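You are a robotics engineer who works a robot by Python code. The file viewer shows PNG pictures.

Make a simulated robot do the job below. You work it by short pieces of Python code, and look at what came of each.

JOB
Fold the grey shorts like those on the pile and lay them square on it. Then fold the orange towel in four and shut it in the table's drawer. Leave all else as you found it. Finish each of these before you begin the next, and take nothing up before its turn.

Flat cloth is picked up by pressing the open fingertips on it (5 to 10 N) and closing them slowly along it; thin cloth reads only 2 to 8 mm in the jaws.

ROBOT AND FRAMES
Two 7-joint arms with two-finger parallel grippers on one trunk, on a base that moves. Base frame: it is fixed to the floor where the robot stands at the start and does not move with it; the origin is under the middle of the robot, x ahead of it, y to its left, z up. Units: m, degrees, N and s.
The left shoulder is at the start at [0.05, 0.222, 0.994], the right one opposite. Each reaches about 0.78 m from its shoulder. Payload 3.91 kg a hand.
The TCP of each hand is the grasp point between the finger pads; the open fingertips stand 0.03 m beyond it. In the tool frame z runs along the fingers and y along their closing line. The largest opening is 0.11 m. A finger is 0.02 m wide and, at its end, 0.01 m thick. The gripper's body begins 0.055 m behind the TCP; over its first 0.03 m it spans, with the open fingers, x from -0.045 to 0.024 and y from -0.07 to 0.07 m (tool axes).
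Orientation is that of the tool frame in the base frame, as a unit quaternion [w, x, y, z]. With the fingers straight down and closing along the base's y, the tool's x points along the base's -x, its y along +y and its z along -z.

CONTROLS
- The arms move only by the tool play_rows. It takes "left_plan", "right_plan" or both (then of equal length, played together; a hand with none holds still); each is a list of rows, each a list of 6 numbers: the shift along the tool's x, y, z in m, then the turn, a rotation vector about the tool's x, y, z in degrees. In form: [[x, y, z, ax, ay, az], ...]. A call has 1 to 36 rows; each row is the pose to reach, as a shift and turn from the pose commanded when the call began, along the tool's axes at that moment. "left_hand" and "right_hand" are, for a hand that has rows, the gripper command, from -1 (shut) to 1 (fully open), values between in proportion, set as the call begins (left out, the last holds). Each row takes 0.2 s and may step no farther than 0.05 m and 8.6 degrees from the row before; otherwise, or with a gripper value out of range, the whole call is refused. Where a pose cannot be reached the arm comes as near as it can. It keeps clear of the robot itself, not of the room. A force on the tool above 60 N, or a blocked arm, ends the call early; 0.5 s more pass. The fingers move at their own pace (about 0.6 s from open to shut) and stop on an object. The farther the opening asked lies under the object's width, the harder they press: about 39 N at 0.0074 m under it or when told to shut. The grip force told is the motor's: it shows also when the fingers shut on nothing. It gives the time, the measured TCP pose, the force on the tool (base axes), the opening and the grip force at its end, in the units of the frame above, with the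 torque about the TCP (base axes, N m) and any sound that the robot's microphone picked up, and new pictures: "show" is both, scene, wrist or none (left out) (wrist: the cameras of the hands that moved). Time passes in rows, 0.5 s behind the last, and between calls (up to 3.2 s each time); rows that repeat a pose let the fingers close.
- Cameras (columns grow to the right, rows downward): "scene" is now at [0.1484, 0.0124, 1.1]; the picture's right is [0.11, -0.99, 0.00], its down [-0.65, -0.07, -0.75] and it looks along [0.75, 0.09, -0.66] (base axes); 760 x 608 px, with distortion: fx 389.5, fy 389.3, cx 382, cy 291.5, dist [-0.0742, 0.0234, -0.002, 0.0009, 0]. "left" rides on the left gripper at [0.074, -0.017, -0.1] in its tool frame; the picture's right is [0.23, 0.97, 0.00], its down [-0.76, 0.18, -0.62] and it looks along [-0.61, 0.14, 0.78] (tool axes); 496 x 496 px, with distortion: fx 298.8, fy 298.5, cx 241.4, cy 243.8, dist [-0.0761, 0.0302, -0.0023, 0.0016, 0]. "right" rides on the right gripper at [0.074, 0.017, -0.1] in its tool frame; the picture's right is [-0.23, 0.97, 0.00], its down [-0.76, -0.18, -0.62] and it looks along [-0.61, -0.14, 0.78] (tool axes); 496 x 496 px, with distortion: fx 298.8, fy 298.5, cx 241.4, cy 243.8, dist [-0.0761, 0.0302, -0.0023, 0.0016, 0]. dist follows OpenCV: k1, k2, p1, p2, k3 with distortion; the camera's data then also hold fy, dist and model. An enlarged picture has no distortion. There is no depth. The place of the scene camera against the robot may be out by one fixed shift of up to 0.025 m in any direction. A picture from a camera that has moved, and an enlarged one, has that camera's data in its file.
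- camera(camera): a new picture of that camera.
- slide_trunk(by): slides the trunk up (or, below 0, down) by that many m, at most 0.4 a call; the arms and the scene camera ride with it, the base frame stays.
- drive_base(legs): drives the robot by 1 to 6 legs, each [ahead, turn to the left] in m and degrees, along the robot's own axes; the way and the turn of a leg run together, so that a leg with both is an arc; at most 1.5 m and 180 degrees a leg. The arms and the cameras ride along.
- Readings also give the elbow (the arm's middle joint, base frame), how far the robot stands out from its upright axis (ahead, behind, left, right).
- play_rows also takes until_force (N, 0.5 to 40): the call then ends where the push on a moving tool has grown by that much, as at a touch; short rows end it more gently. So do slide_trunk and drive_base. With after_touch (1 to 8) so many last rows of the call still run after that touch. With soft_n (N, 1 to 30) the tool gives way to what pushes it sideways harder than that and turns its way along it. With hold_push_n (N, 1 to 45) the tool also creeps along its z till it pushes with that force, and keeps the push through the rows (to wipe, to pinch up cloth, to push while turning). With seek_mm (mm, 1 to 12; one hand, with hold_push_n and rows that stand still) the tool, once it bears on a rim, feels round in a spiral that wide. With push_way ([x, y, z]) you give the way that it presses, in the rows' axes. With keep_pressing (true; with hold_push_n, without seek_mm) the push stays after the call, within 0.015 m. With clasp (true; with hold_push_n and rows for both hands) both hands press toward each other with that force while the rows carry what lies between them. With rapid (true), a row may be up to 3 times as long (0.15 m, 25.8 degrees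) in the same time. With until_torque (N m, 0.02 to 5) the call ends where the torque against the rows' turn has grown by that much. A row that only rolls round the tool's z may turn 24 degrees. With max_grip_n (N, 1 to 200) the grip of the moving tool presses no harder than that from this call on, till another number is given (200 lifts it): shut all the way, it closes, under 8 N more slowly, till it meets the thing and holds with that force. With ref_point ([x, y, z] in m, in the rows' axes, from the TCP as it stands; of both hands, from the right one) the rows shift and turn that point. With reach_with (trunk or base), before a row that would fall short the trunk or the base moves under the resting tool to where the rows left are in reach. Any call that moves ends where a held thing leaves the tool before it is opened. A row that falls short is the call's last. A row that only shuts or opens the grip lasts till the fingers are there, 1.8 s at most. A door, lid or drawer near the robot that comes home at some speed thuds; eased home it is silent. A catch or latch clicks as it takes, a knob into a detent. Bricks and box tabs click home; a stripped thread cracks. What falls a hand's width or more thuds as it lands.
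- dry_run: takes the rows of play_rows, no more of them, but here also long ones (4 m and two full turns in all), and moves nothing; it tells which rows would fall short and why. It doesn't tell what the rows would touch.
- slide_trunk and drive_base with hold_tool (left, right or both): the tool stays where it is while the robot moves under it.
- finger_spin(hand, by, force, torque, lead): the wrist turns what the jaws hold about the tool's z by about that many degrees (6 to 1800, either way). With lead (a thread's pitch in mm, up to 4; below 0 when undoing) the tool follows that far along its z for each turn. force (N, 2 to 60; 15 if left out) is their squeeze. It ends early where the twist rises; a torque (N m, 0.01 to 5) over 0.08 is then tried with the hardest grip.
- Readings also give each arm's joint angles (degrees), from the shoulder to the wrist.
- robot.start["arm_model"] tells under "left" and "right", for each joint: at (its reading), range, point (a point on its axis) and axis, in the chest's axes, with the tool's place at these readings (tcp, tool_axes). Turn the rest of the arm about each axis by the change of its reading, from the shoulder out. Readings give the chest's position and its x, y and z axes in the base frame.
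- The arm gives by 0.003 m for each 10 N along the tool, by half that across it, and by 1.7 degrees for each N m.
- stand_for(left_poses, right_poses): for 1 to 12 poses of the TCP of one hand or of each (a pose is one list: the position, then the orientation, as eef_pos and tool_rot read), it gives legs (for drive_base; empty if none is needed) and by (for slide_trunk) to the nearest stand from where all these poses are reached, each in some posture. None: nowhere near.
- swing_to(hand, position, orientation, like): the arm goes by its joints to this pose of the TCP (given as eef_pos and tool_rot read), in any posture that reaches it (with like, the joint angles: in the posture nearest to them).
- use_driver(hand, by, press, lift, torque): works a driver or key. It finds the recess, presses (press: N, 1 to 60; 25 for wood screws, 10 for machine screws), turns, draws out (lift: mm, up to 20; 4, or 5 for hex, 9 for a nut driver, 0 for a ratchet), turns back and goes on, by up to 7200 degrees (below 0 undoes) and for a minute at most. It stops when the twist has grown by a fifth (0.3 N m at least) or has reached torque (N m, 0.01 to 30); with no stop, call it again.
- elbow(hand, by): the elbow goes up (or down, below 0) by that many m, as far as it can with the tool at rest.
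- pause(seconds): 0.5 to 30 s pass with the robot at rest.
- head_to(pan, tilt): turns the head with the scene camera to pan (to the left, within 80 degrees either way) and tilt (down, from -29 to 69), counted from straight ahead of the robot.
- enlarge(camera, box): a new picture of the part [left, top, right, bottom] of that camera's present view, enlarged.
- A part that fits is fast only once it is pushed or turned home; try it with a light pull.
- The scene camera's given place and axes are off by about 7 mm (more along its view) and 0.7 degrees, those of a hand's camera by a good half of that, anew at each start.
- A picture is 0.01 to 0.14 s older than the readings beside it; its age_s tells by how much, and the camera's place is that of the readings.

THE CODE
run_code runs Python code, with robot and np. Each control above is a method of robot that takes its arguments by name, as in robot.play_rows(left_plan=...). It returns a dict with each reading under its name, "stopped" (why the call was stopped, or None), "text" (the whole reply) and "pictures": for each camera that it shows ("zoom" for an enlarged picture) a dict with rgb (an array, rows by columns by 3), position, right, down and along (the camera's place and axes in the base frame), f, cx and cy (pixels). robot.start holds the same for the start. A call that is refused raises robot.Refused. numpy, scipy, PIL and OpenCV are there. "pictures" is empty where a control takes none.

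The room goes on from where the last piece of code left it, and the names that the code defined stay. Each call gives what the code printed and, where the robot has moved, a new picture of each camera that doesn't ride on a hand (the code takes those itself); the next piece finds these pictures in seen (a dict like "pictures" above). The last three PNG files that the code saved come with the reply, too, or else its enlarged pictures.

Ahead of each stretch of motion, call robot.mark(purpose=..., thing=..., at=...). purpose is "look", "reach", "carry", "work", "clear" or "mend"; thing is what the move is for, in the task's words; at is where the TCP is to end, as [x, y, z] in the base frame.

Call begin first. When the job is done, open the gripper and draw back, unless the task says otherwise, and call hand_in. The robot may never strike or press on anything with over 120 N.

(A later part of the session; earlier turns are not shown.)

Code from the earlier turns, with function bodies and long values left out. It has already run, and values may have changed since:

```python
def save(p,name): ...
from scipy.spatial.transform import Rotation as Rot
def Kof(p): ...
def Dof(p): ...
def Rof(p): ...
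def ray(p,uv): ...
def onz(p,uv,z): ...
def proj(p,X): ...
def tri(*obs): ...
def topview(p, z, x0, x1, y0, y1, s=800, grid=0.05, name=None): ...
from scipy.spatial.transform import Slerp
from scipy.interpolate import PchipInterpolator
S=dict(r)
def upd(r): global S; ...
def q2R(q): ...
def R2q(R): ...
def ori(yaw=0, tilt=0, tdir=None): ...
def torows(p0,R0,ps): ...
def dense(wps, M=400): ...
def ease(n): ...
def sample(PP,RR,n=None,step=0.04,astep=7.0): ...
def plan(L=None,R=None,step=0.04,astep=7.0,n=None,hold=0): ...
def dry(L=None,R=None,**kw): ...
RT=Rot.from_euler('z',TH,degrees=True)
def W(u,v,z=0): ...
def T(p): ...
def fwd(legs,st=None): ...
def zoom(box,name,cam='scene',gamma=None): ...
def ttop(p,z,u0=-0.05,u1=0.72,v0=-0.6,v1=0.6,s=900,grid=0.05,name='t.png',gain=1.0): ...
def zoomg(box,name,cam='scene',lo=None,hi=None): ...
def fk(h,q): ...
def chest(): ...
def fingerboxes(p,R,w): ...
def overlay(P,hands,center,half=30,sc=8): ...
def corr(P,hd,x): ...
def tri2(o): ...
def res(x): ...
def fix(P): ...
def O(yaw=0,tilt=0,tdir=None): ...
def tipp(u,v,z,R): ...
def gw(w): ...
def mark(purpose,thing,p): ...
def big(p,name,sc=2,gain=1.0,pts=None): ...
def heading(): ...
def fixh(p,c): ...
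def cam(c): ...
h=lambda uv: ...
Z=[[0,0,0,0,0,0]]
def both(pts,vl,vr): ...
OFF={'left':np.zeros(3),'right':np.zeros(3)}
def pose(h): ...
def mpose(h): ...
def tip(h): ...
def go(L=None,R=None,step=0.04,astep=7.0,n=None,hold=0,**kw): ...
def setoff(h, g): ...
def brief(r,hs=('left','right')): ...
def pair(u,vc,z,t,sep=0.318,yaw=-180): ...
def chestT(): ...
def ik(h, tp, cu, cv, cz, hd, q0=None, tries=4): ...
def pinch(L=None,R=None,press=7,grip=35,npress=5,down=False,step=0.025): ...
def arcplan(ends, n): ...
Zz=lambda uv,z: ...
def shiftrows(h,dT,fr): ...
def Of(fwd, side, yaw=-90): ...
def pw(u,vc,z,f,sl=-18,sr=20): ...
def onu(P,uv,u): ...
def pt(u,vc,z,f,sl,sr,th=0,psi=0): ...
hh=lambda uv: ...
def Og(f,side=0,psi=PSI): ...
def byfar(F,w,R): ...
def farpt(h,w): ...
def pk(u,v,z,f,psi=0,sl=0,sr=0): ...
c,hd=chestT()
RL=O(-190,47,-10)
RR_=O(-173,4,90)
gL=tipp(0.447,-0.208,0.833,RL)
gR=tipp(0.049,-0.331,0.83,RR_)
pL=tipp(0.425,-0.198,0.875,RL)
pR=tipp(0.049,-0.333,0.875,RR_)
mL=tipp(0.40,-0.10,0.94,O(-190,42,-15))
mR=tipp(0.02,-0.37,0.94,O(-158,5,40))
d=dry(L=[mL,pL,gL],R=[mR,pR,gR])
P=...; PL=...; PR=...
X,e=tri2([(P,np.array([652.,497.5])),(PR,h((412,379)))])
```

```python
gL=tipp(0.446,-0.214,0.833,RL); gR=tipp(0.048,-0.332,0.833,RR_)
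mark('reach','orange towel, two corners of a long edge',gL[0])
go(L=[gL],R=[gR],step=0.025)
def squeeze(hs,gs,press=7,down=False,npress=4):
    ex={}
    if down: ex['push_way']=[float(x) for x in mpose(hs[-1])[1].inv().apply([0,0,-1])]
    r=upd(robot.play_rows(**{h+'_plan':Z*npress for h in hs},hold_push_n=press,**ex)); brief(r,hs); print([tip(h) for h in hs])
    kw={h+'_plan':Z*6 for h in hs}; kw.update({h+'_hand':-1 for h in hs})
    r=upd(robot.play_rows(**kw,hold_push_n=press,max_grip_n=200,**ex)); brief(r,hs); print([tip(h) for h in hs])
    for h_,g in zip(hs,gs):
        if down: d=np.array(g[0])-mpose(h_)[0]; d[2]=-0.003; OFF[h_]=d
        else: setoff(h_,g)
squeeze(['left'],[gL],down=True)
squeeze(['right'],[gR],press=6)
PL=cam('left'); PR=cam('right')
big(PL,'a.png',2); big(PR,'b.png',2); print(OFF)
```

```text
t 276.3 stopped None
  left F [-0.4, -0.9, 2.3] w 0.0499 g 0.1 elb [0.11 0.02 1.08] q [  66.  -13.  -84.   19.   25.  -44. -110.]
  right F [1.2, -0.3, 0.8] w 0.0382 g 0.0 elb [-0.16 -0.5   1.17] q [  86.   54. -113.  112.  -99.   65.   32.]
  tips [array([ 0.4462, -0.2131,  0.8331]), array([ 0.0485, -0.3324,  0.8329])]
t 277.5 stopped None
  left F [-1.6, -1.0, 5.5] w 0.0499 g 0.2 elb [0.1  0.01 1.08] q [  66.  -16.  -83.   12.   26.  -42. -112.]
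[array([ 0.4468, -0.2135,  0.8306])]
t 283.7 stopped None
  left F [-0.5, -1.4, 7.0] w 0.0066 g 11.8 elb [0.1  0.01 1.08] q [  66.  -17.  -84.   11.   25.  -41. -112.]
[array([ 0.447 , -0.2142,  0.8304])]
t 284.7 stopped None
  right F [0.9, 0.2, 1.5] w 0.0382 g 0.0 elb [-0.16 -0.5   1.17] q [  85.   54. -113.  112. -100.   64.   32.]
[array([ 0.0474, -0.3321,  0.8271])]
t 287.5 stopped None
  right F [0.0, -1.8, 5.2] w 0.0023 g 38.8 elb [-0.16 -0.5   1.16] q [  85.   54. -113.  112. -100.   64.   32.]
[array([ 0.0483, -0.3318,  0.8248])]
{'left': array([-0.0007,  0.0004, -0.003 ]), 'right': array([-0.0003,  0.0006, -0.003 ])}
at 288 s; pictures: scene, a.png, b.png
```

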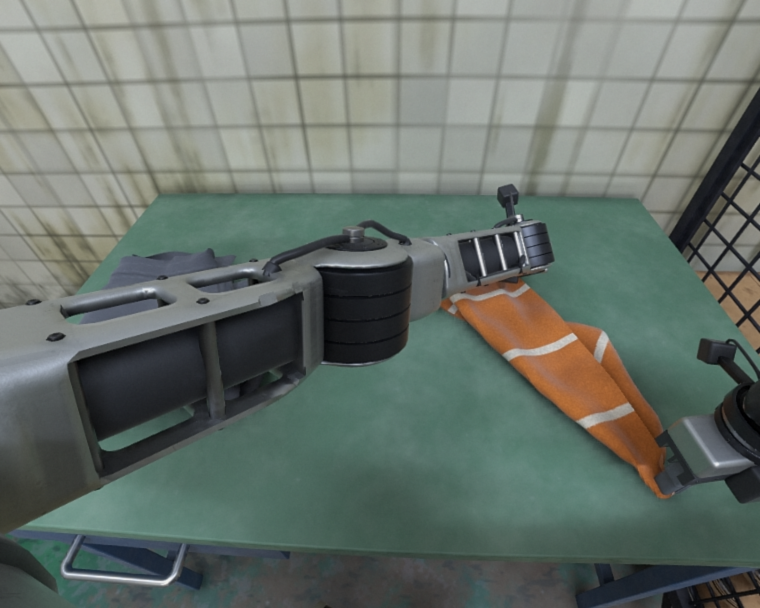

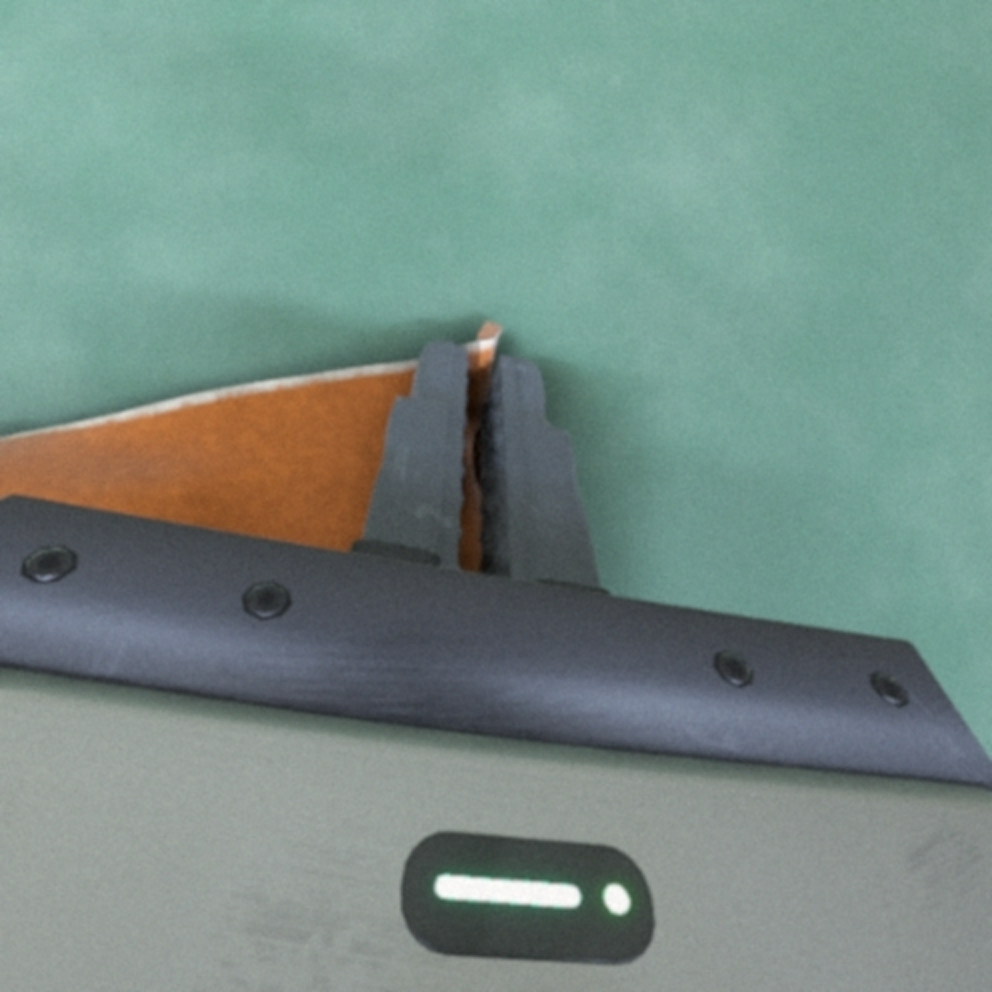

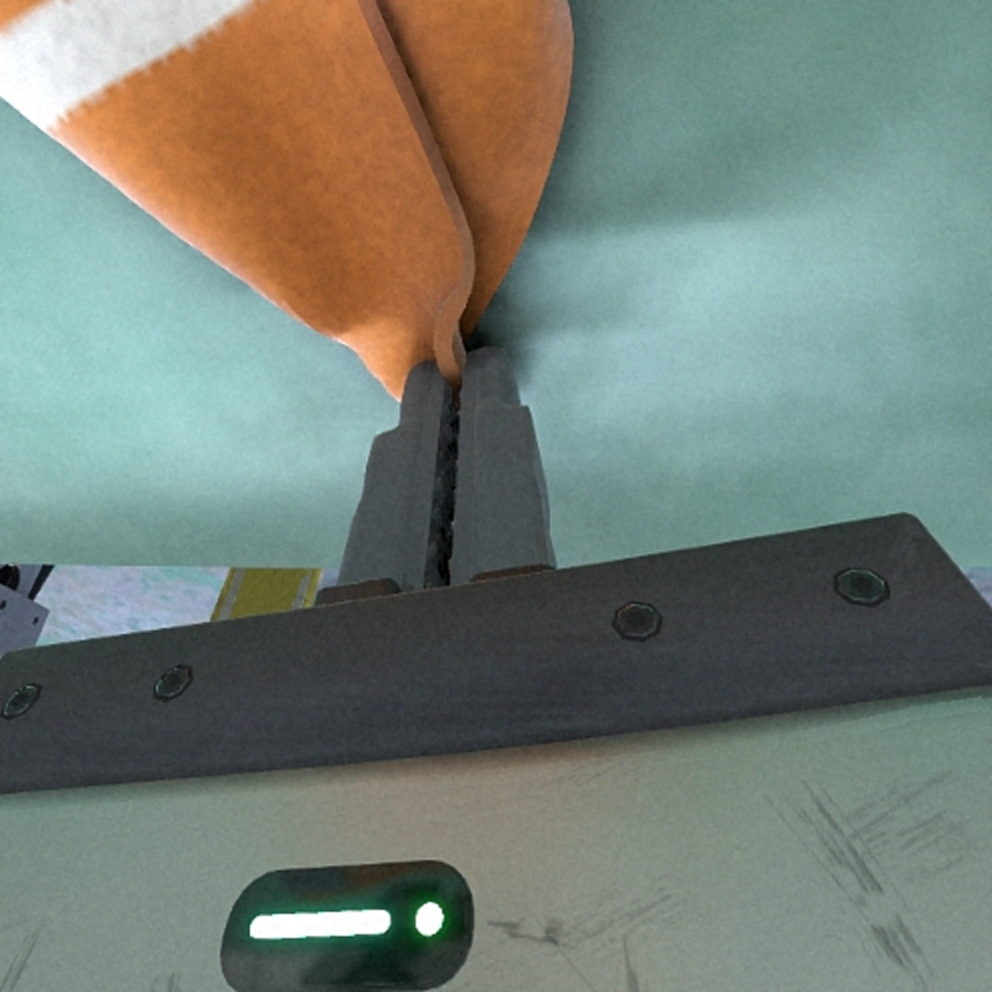

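```python
print(S['left_gripper_width'],S['left_grip_force'])
CH,HD=chestT(); CH=CH.copy()
def Fr(x,y):
    a=np.radians(HD); return np.array([CH[0]+x*np.cos(a)-y*np.sin(a),CH[1]+x*np.sin(a)+y*np.cos(a)])
def toFr(p):
    a=np.radians(HD); d=np.array(p)[...,:2]-CH[:2]; return np.stack([d[...,0]*np.cos(a)+d[...,1]*np.sin(a),-d[...,0]*np.sin(a)+d[...,1]*np.cos(a)],-1)
SEP3=0.42; YC=-0.03
def tw(x,z,f,sl=12,sr=0,yc=None,sep=None,dx=0):
    yc=YC if yc is None else yc; sep=SEP3 if sep is None else sep
    return tipp(*Fr(x+dx,yc+sep/2),z,Og(f,sl,-HD)),tipp(*Fr(x-dx,yc-sep/2),z,Og(f,sr,-HD))
l0=tip('left'); r0=tip('right')
c0=toFr((l0+r0)/2); d0=toFr(l0)-toFr(r0); a0=np.arctan2(d0[1],d0[0]); print(c0,np.degrees(a0),np.linalg.norm(d0))
eL,eR=tw(0.60,1.17,55)
sL=Slerp([0,1],Rot.concatenate([RL,eL[1]])); sR=Slerp([0,1],Rot.concatenate([RR_,eR[1]]))
Ls=[];Rs=[]
for f,z in [(0.06,0.875),(0.25,0.97),(0.55,1.07),(0.82,1.14),(1,1.17)]:
    c=c0+(np.array([0.60,YC])-c0)*f; a=a0+(np.pi/2-a0)*f; s=0.414+0.006*f
    dd=np.array([np.cos(a),np.sin(a)])*s/2
    Ls.append(tipp(*Fr(*(c+dd)),z,sL([f])[0])); Rs.append(tipp(*Fr(*(c-dd)),z,sR([f])[0]))
# same timing for both hands: interpolate by a common parameter
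def sync(Ls,Rs,n,ts=None):
    out={}
    P={h_:np.array([pose(h_)[0]]+[w[0] for w in ws]) for h_,ws in(('left',Ls),('right',Rs))}
    Q={h_:Rot.concatenate([pose(h_)[1]]+[w[1] for w in ws]) for h_,ws in(('left',Ls),('right',Rs))}
    d=np.max([np.maximum(np.linalg.norm(np.diff(P[h_],axis=0),axis=1),(Q[h_][:-1].inv()*Q[h_][1:]).magnitude()*0.05/np.radians(8.6)) for h_ in P],axis=0)+1e-4
    t=np.r_[0,np.cumsum(d)]; tt=np.clip(ease(n)*t[-1],0,t[-1])
    for h_ in P:
        pp=PchipInterpolator(t,P[h_])(tt); rr=Slerp(t,Q[h_])(tt)
        out[h_+'_plan']=torows(*pose(h_),[(pp[i],rr[i]) for i in range(n)])
    return out
def run(pl,**kw):
    r=upd(robot.play_rows(**pl,**kw)); hs=[k[:-5] for k in pl]
    for h_ in hs: OFF[h_]=np.zeros(3)
    brief(r,hs); print('  tips',[tip(h_) for h_ in hs]); return r
pl=sync(Ls,Rs,18)
d=robot.dry_run(**pl); print(d['text'])
if 'every row' in d['text']:
    mark('work','orange towel: lift it and let it hang open',eL[0])
    run(pl,left_hand=-1,right_hand=-1,max_grip_n=200)
```

```text
0.0066 11.2
[ 0.5431 -0.0948] 36.68391463490279 0.41553268371647734
every row is in reach
t 291.7 stopped None
  left F [-1.4, -2.4, -1.0] w 0.0062 g 11.5 elb [0.19 0.22 1.13] q [  75.   27.  -49.  102.   25. -103.  -42.]
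  right F [-1.1, 2.9, -2.9] w 0.0023 g 39.1 elb [-0.17 -0.5   1.26] q [ 114.   54. -100.  106. -120.   63.  -30.]
  tips [array([ 0.3994, -0.034 ,  1.17  ]), array([ 0.2518, -0.4303,  1.1698])]
at 292 s; pictures: scene
```

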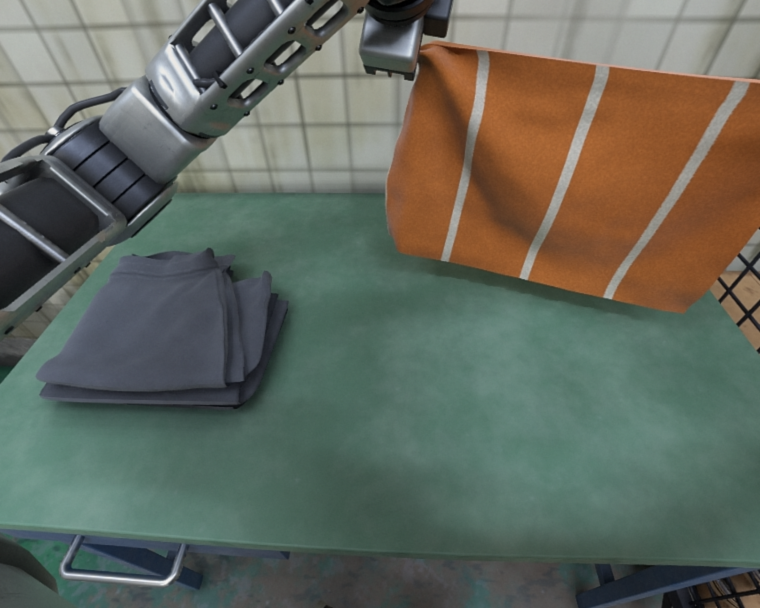

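```python
P=cam('scene'); big(P,'a.png',1.5)
def onx(P,uv,x):
    o=T(np.array(P['position'])); d=RT.inv().apply(ray(P,np.array(uv,float))[0])
    a=np.radians(HD); n=np.array([np.cos(a),np.sin(a),0]); t=(x-toFr(o)[0])/(d@n); q=o+d*t
    return np.r_[toFr(q),q[2]]
for uv in [(399,252),(445,261),(523,278),(608,297),(685,312),(483,50),(602,65),(741,81),(424,43),(387,195)]:
    print(uv,onx(P,uv,0.60),onx(P,uv,0.61))
print(S['left_ft_force'],S['right_ft_force'])
```

```text
(399, 252) [0.6    0.1937 0.8758] [0.61   0.1971 0.8672]
(445, 261) [0.6    0.1158 0.8794] [0.61   0.1176 0.8709]
(523, 278) [ 0.6    -0.0061  0.8821] [ 0.61   -0.0069  0.8736]
(608, 297) [ 0.6    -0.128   0.8842] [ 0.61   -0.1314  0.8757]
(685, 312) [ 0.6    -0.2286  0.8899] [ 0.61   -0.234   0.8816]
(483, 50) [0.6    0.1035 1.1797] [0.61   0.105  1.1775]
(602, 65) [ 0.6    -0.0168  1.1769] [ 0.61   -0.0178  1.1746]
(741, 81) [ 0.6    -0.139   1.1757] [ 0.61   -0.1426  1.1734]
(424, 43) [0.6    0.1693 1.1816] [0.61   0.1722 1.1794]
(387, 195) [0.6    0.2143 0.9788] [0.61   0.2182 0.9724]
[-1.4, -2.4, -1.0] [-1.1, 2.9, -2.9]
at 295 s; pictures: a.png
```

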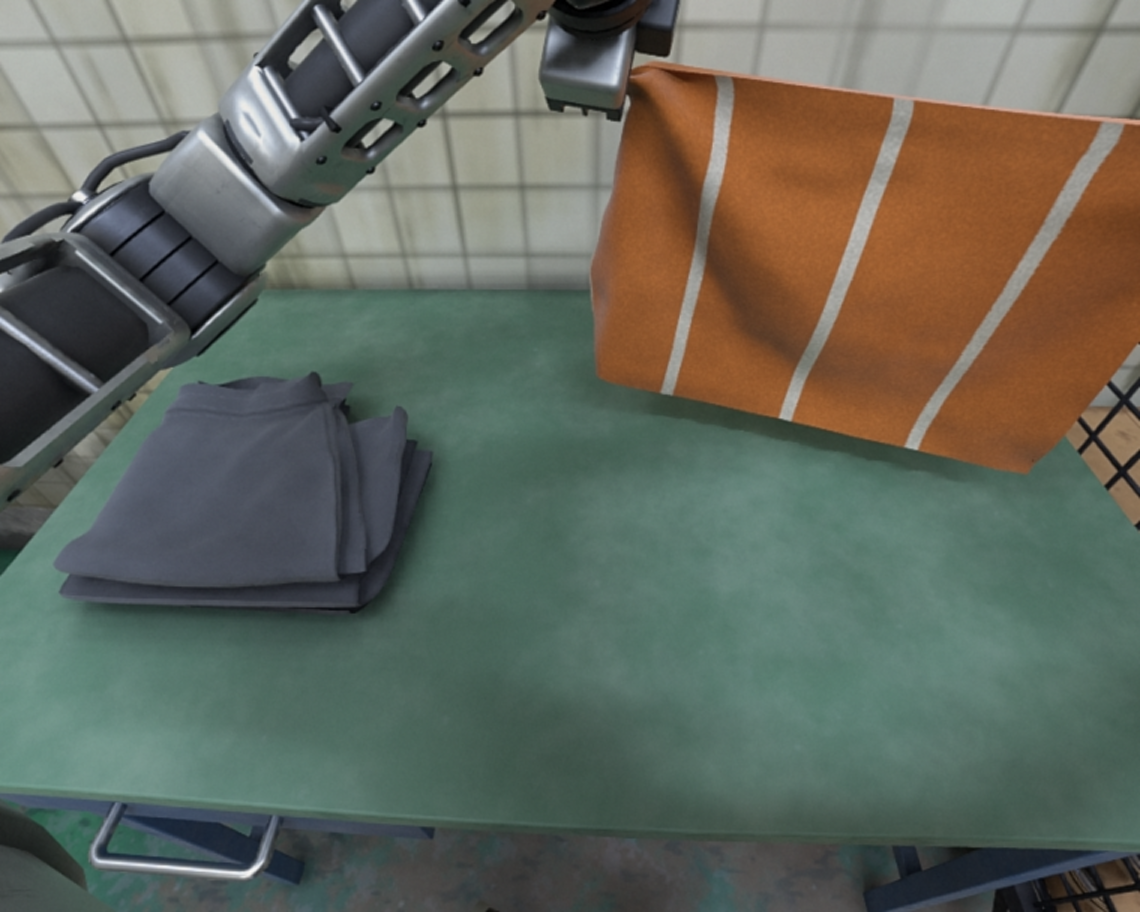

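```python
SEP3=0.416
pts=[(0.612,1.14,54),(0.60,1.108,50),(0.53,1.045,42),(0.45,0.985,34),(0.355,0.92,22)]
ws=[tw(*p) for p in pts]
pl=sync([w[0] for w in ws],[w[1] for w in ws],20)
d=robot.dry_run(**pl); print(d['text'])
if 'every row' in d['text']:
    mark('work','orange towel: lay its far half flat',ws[-1][0][0])
    run(pl)
    P=cam('scene'); big(P,'a.png',1.5)
    ttop(P,0.823,u0=-0.1,u1=0.65,v0=-0.6,v1=0.2,s=1100,name='b.png')
```

```text
every row is in reach
t 300.0 stopped None
  left F [-0.1, -1.1, 1.3] w 0.0062 g 11.1 elb [0.16 0.31 1.1 ] q [  67.   46.  -84.  137.   49. -106.   -2.]
  right F [0.6, 1.0, -1.1] w 0.0023 g 39.0 elb [-0.24 -0.52  1.2 ] q [  98.   70. -116.  142. -125.   70.  -11.]
  tips [array([0.165 , 0.0485, 0.9206]), array([ 0.0207, -0.3408,  0.9202])]
at 300 s; pictures: scene, a.png, b.png
```

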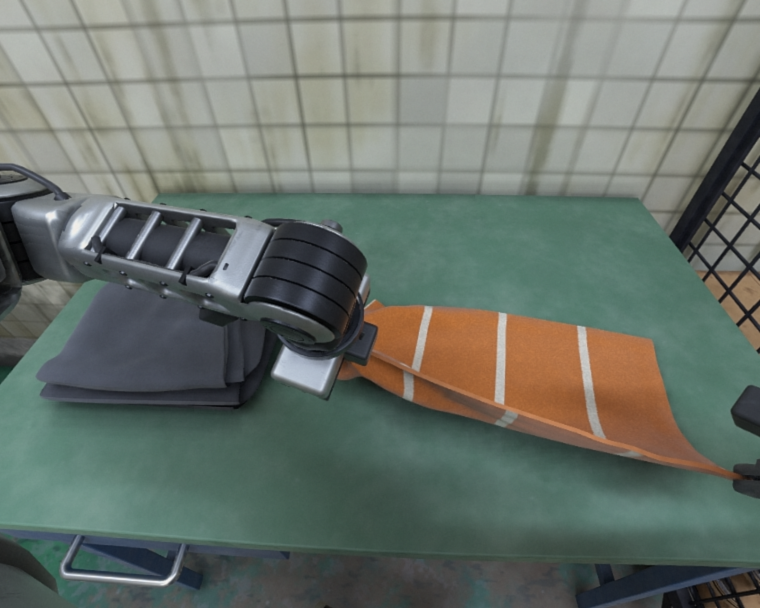

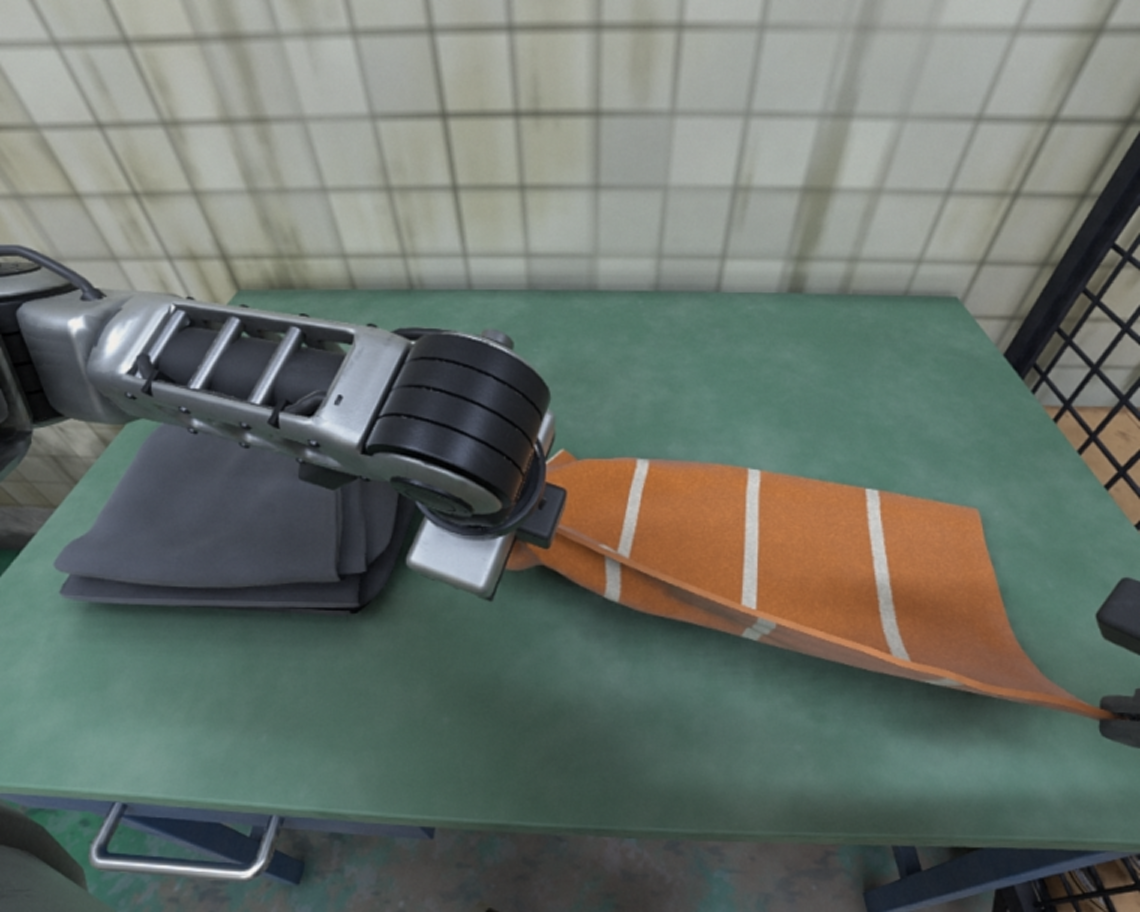

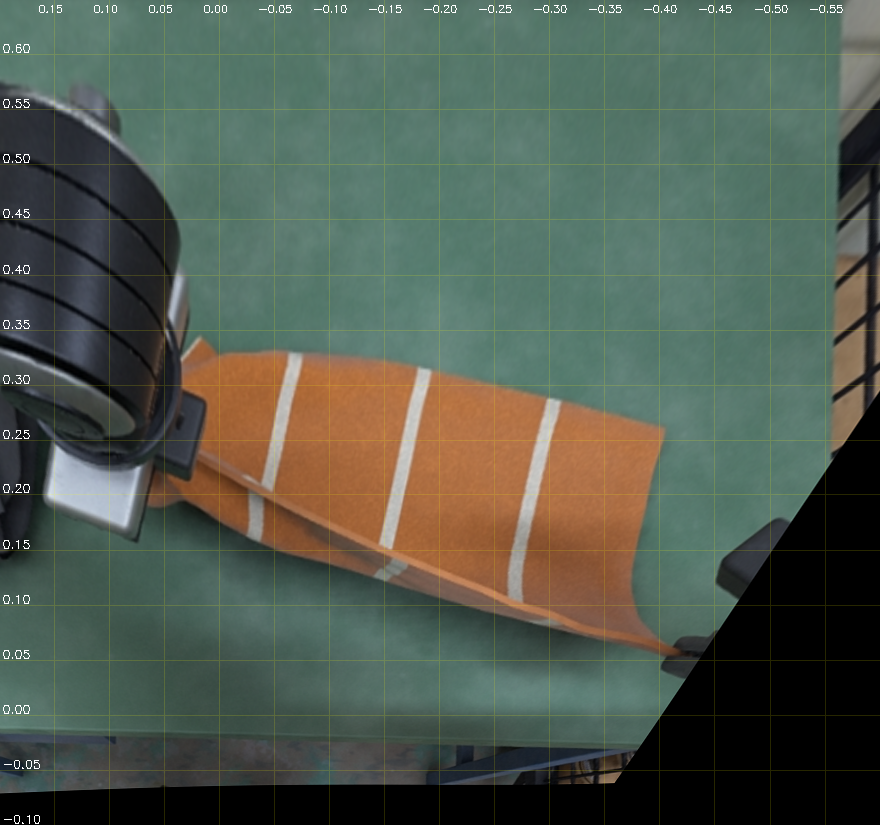

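```python
PL=cam('left'); PR=cam('right')
big(PL,'a.png',2); big(PR,'b.png',2)
z=zoom([320,270,470,390],'c.png')
```

```text
at 300 s; pictures: a.png, b.png, c.png
```

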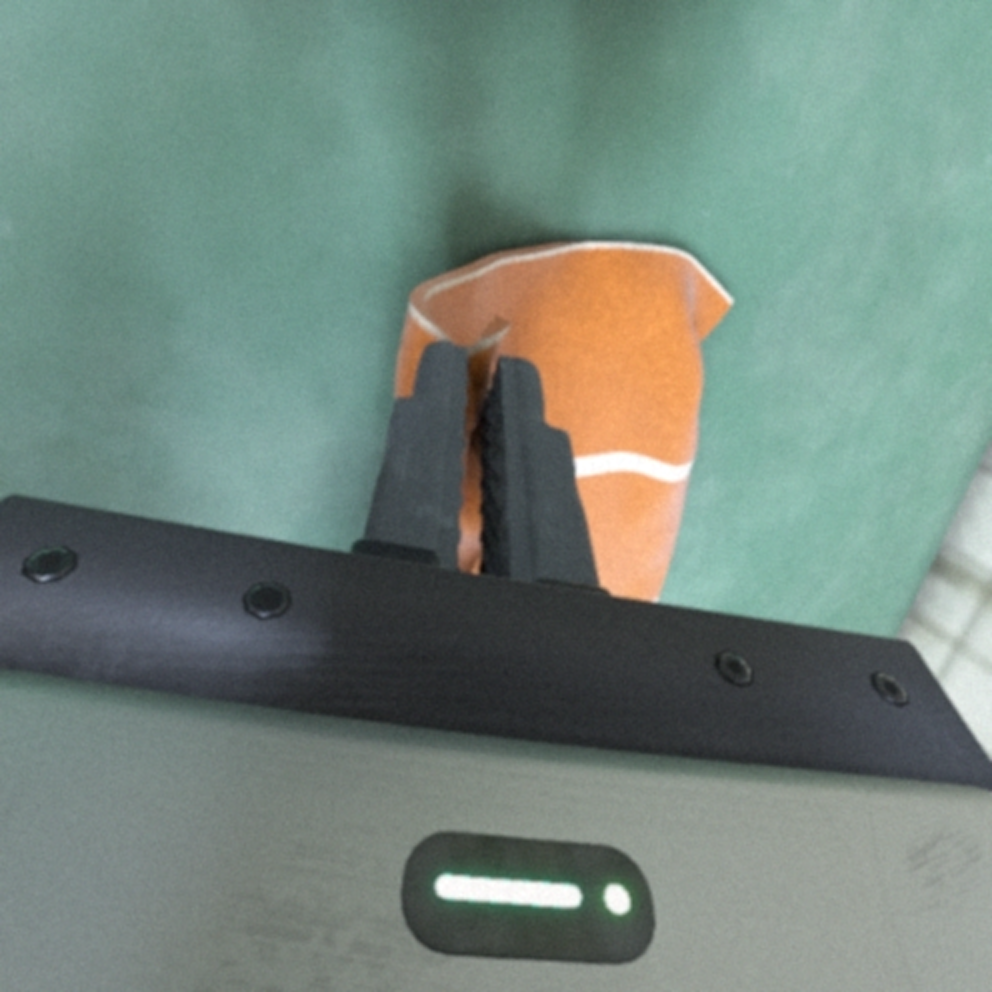

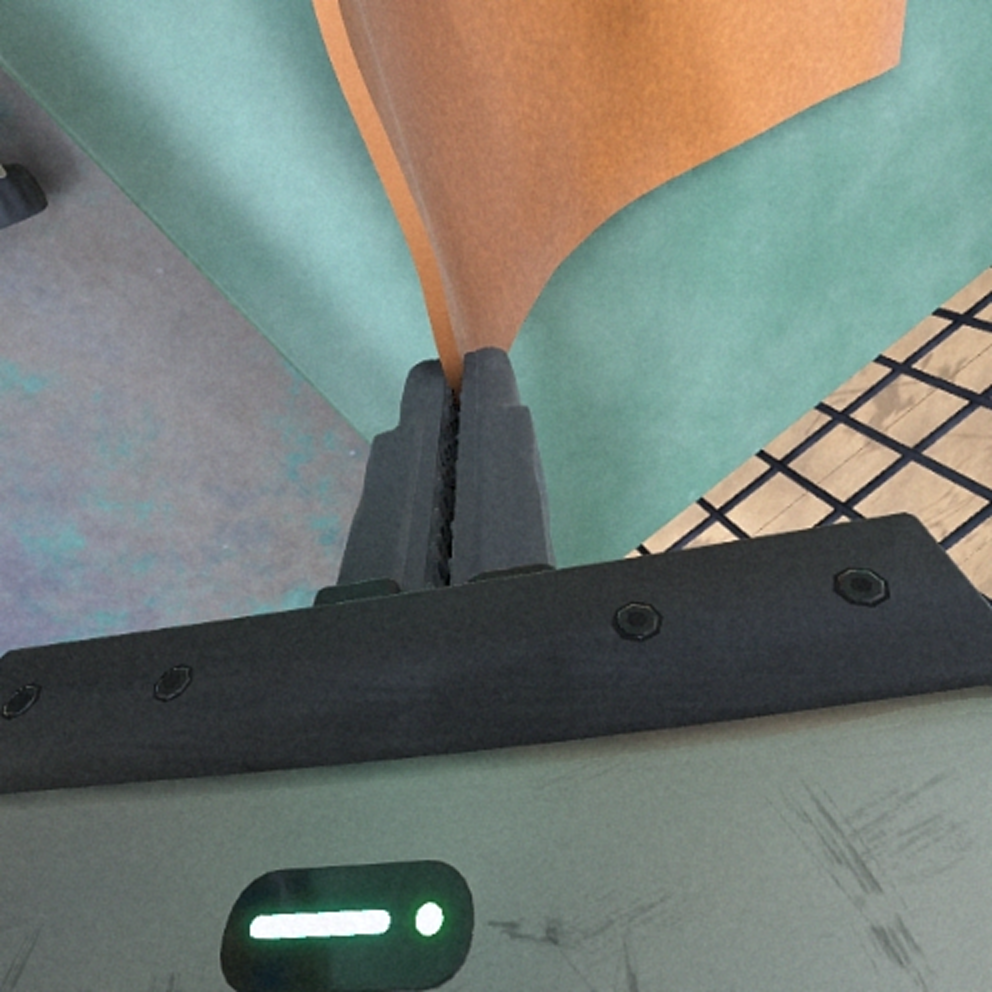

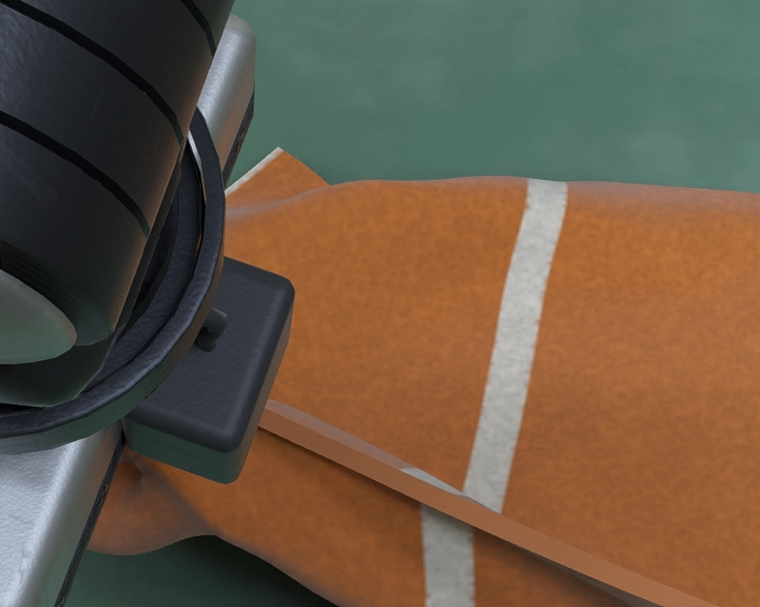

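```python
pts=[(0.43,1.0,32),(0.53,1.09,45),(0.61,1.135,54),(0.68,1.14,60)]
ws=[tw(*p) for p in pts]
pl=sync([w[0] for w in ws],[w[1] for w in ws],14)
d=robot.dry_run(**pl); print(d['text'])
if 'every row' in d['text']:
    mark('mend','orange towel: free its tucked edge',ws[-1][0][0])
    run(pl)
    robot.pause(seconds=0.5) if False else None
    P=cam('scene'); big(P,'a.png',1.5)
    PL=cam('left'); big(PL,'b.png',2)
```

```text
every row is in reach
t 303.6 stopped None
  left F [-2.4, -0.4, -1.3] w 0.0062 g 10.7 elb [0.19 0.22 1.19] q [ 89.  30. -78.  86.  32. -79. -28.]
  right F [0.4, 0.1, -0.6] w 0.0023 g 39.0 elb [-0.12 -0.48  1.25] q [ 106.   45. -102.   90. -129.   51.  -28.]
  tips [array([ 0.4697, -0.0659,  1.1406]), array([ 0.3274, -0.4527,  1.1409])]
at 304 s; pictures: scene, a.png, b.png
```

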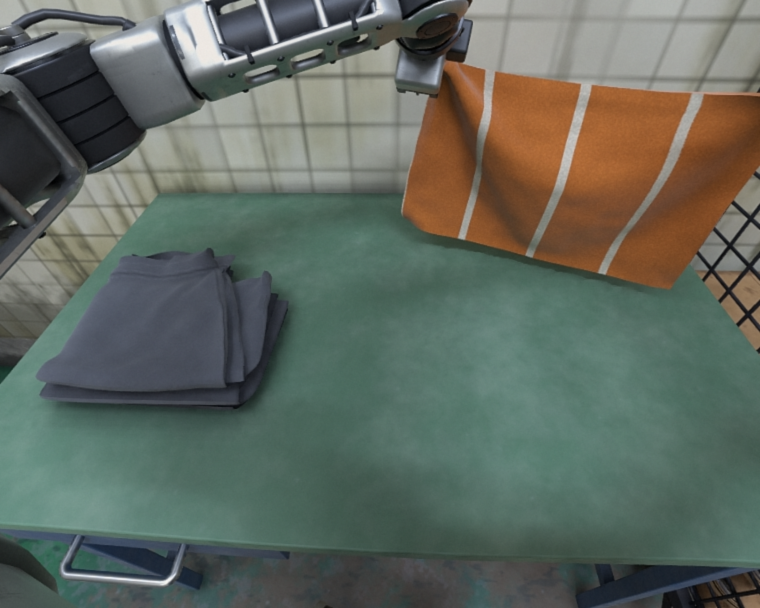

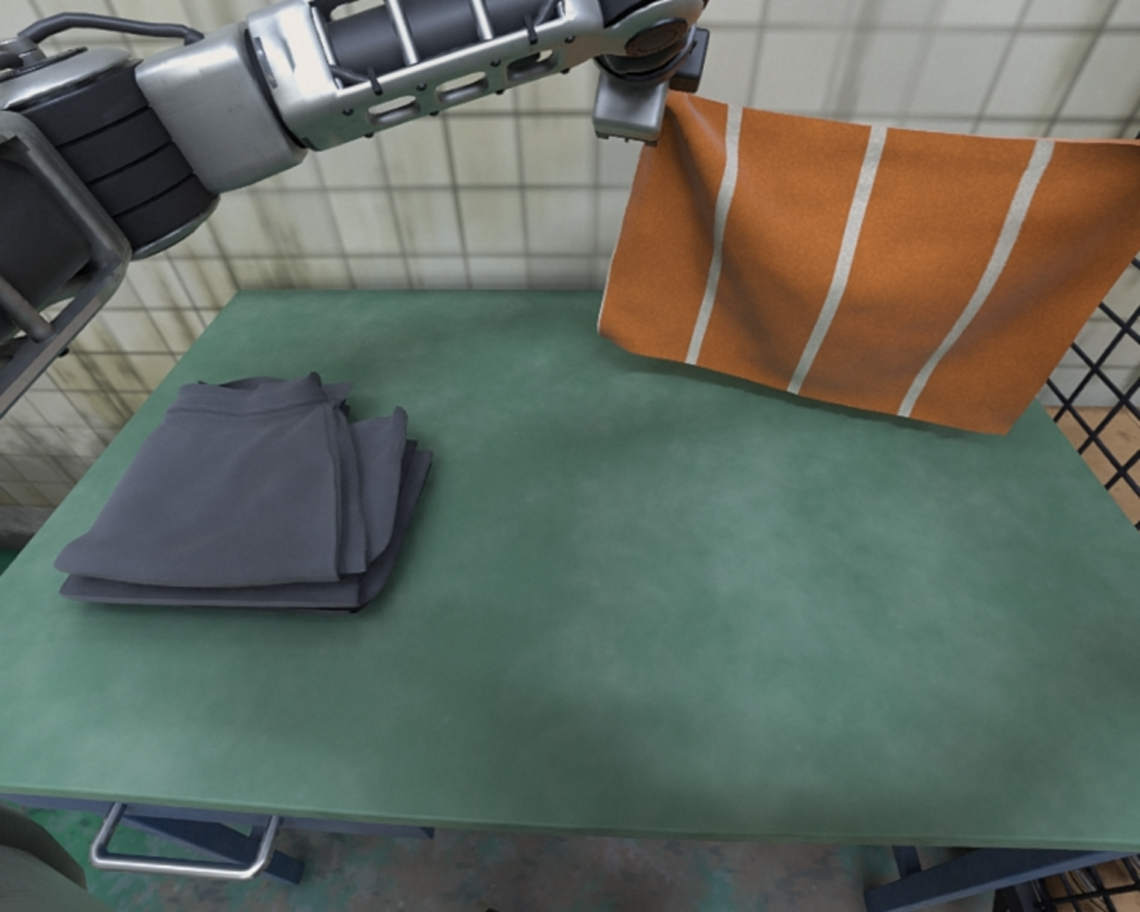

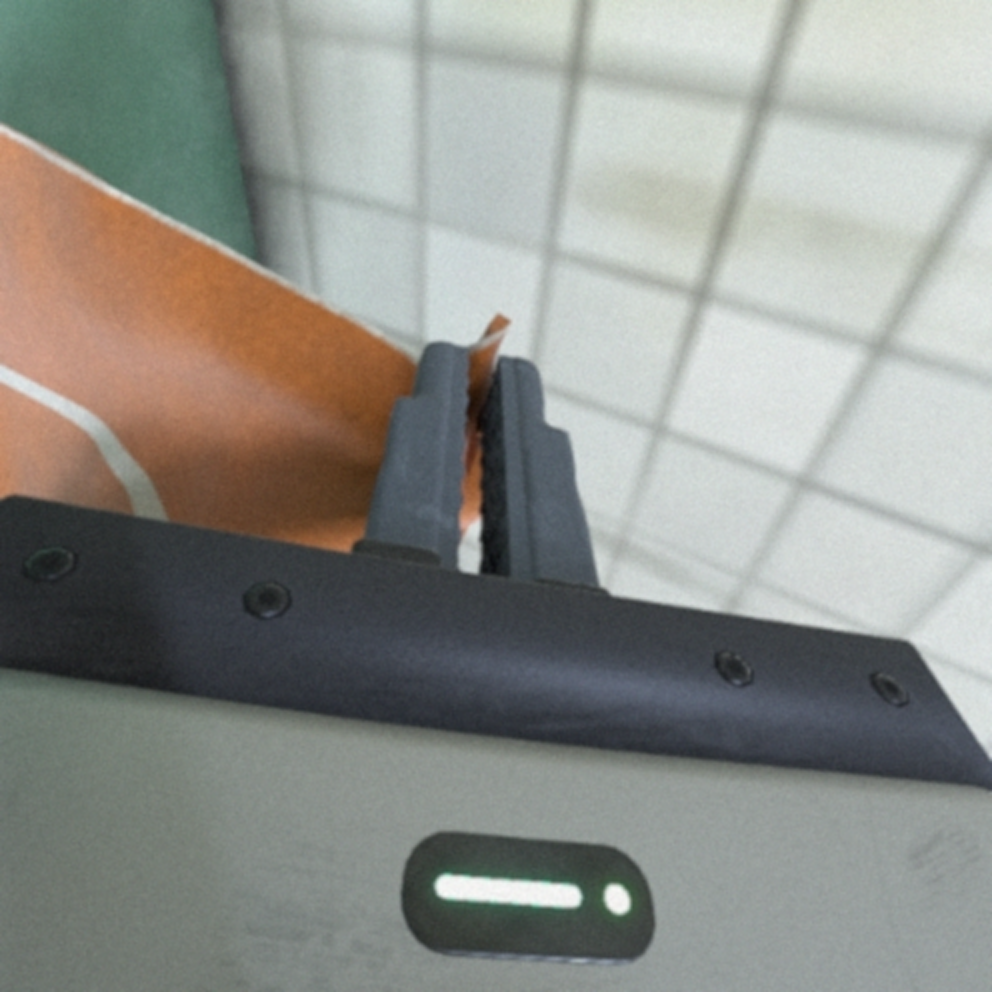

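```python
P=cam('scene')
for uv in [(420,232),(462,240),(530,259),(603,275),(671,289)]: print(uv,onx(P,uv,0.68))
pts=[(0.635,1.116,55),(0.575,1.10,49),(0.515,1.077,43),(0.45,1.03,35),(0.385,0.965,27),(0.34,0.92,20)]
ws=[tw(*p) for p in pts]
pl=sync([w[0] for w in ws],[w[1] for w in ws],20)
d=robot.dry_run(**pl); print(d['text'])
if 'every row' in d['text']:
    mark('work','orange towel: lay its far half flat',ws[-1][0][0])
    run(pl)
    P=cam('scene'); big(P,'a.png',1.5)
    ttop(P,0.823,u0=-0.1,u1=0.65,v0=-0.6,v1=0.2,s=1100,name='b.png')
    PL=cam('left'); big(PL,'c.png',2)
```

```text
(420, 232) [0.68   0.1817 0.8645]
(462, 240) [0.68  0.105 0.867]
(530, 259) [ 0.68   -0.0137  0.8588]
(603, 275) [ 0.68   -0.1312  0.8598]
(671, 289) [ 0.68   -0.2329  0.8625]
every row is in reach
t 312.3 stopped None
  left F [-0.9, -1.0, 1.5] w 0.0062 g 10.9 elb [0.16 0.31 1.12] q [  71.   46.  -88.  139.   53. -105.    2.]
  right F [2.6, 1.9, 1.3] w 0.0023 g 39.6 elb [-0.25 -0.52  1.19] q [  97.   72. -115.  143. -123.   72.  -13.]
  tips [array([0.1507, 0.0523, 0.9193]), array([ 0.0069, -0.3372,  0.9195])]
at 313 s; pictures: scene, a.png, b.png, c.png
```

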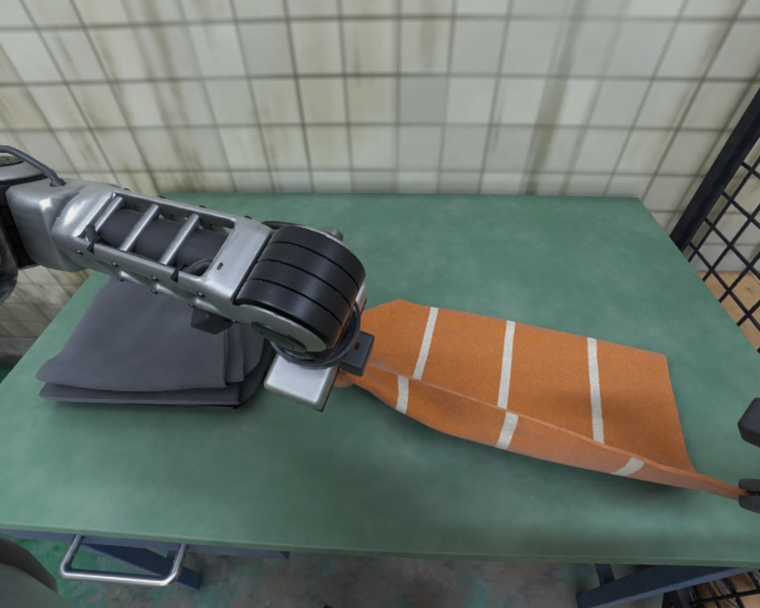

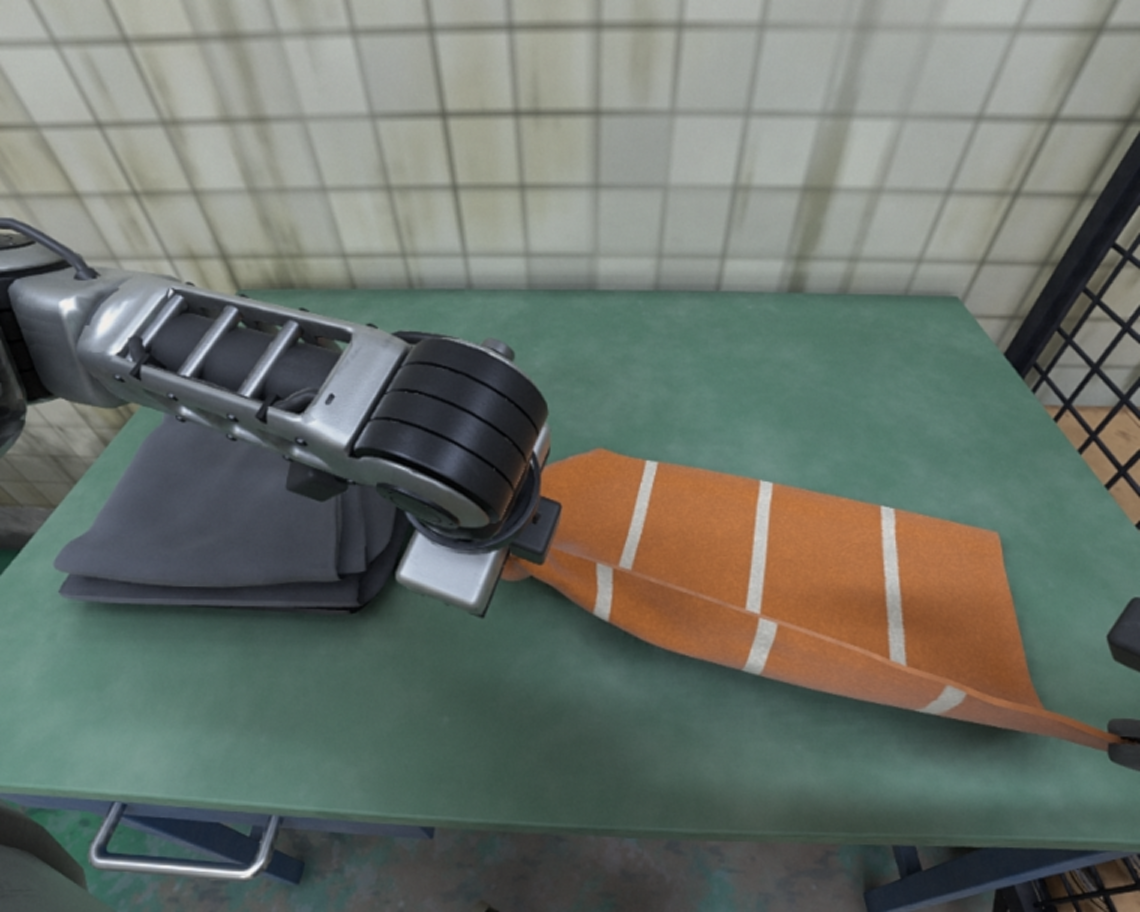

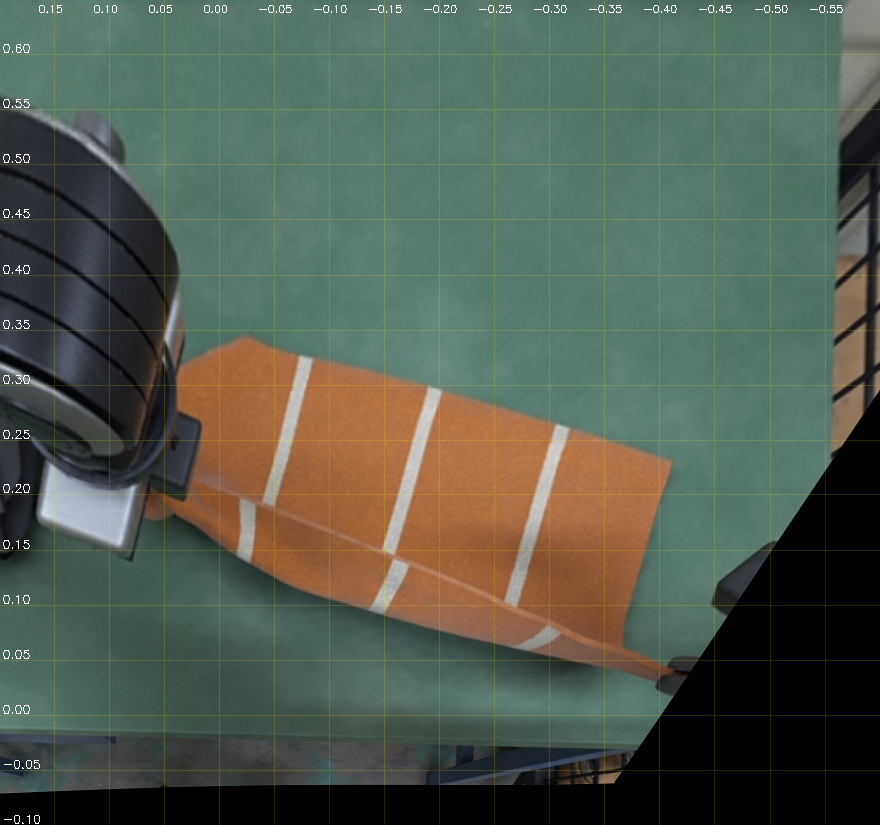

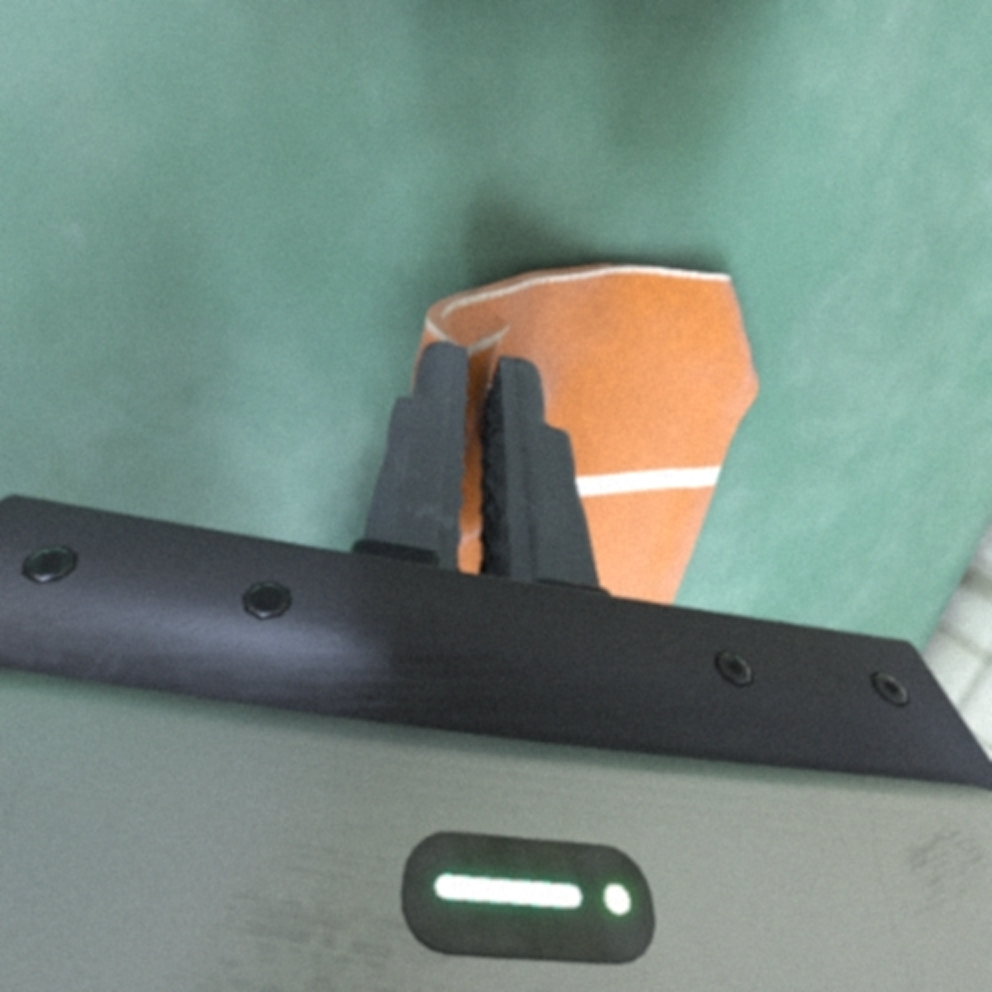

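```python
z=zoom([290,110,410,230],'a.png','left')
z=zoom([345,280,445,360],'b.png')
for uv in [(730,277),(757,388),(722,465),(620,267),(520,278),(690,545)]: q=T(onz(PL,h(uv),0.824)); print(uv,q,toFr(q))
for uv in [(403,299),(366,310),(434,307),(511,321),(592,338),(666,356),(694,470)]: q=T(onz(P,np.array(uv,float),0.824)); print(uv,q,toFr(q))
```

```text
(730, 277) [0.3179 0.0306 0.824 ] [0.5043 0.2143]
(757, 388) [ 0.3465 -0.0349  0.824 ] [0.5538 0.1627]
(722, 465) [ 0.329  -0.0793  0.824 ] [0.5527 0.1149]
(620, 267) [0.2558 0.0461 0.824 ] [0.4408 0.2073]
(520, 278) [0.2083 0.0502 0.824 ] [0.3947 0.1948]
(690, 545) [ 0.3124 -0.1331  0.824 ] [0.5557 0.0588]
(403, 299) [ 0.342  -0.0285  0.824 ] [0.5474 0.1671]
(366, 310) [0.3172 0.031  0.824 ] [0.5035 0.2144]
(434, 307) [ 0.3244 -0.078   0.824 ] [0.5479 0.1146]
(511, 321) [ 0.2951 -0.1959  0.824 ] [ 0.5611 -0.0062]
(592, 338) [ 0.2612 -0.3121  0.824 ] [ 0.5695 -0.1269]
(666, 356) [ 0.2272 -0.4108  0.824 ] [ 0.5716 -0.2313]
(694, 470) [ 0.0637 -0.365   0.824 ] [ 0.4024 -0.2448]
at 313 s; pictures: a.png, b.png
```

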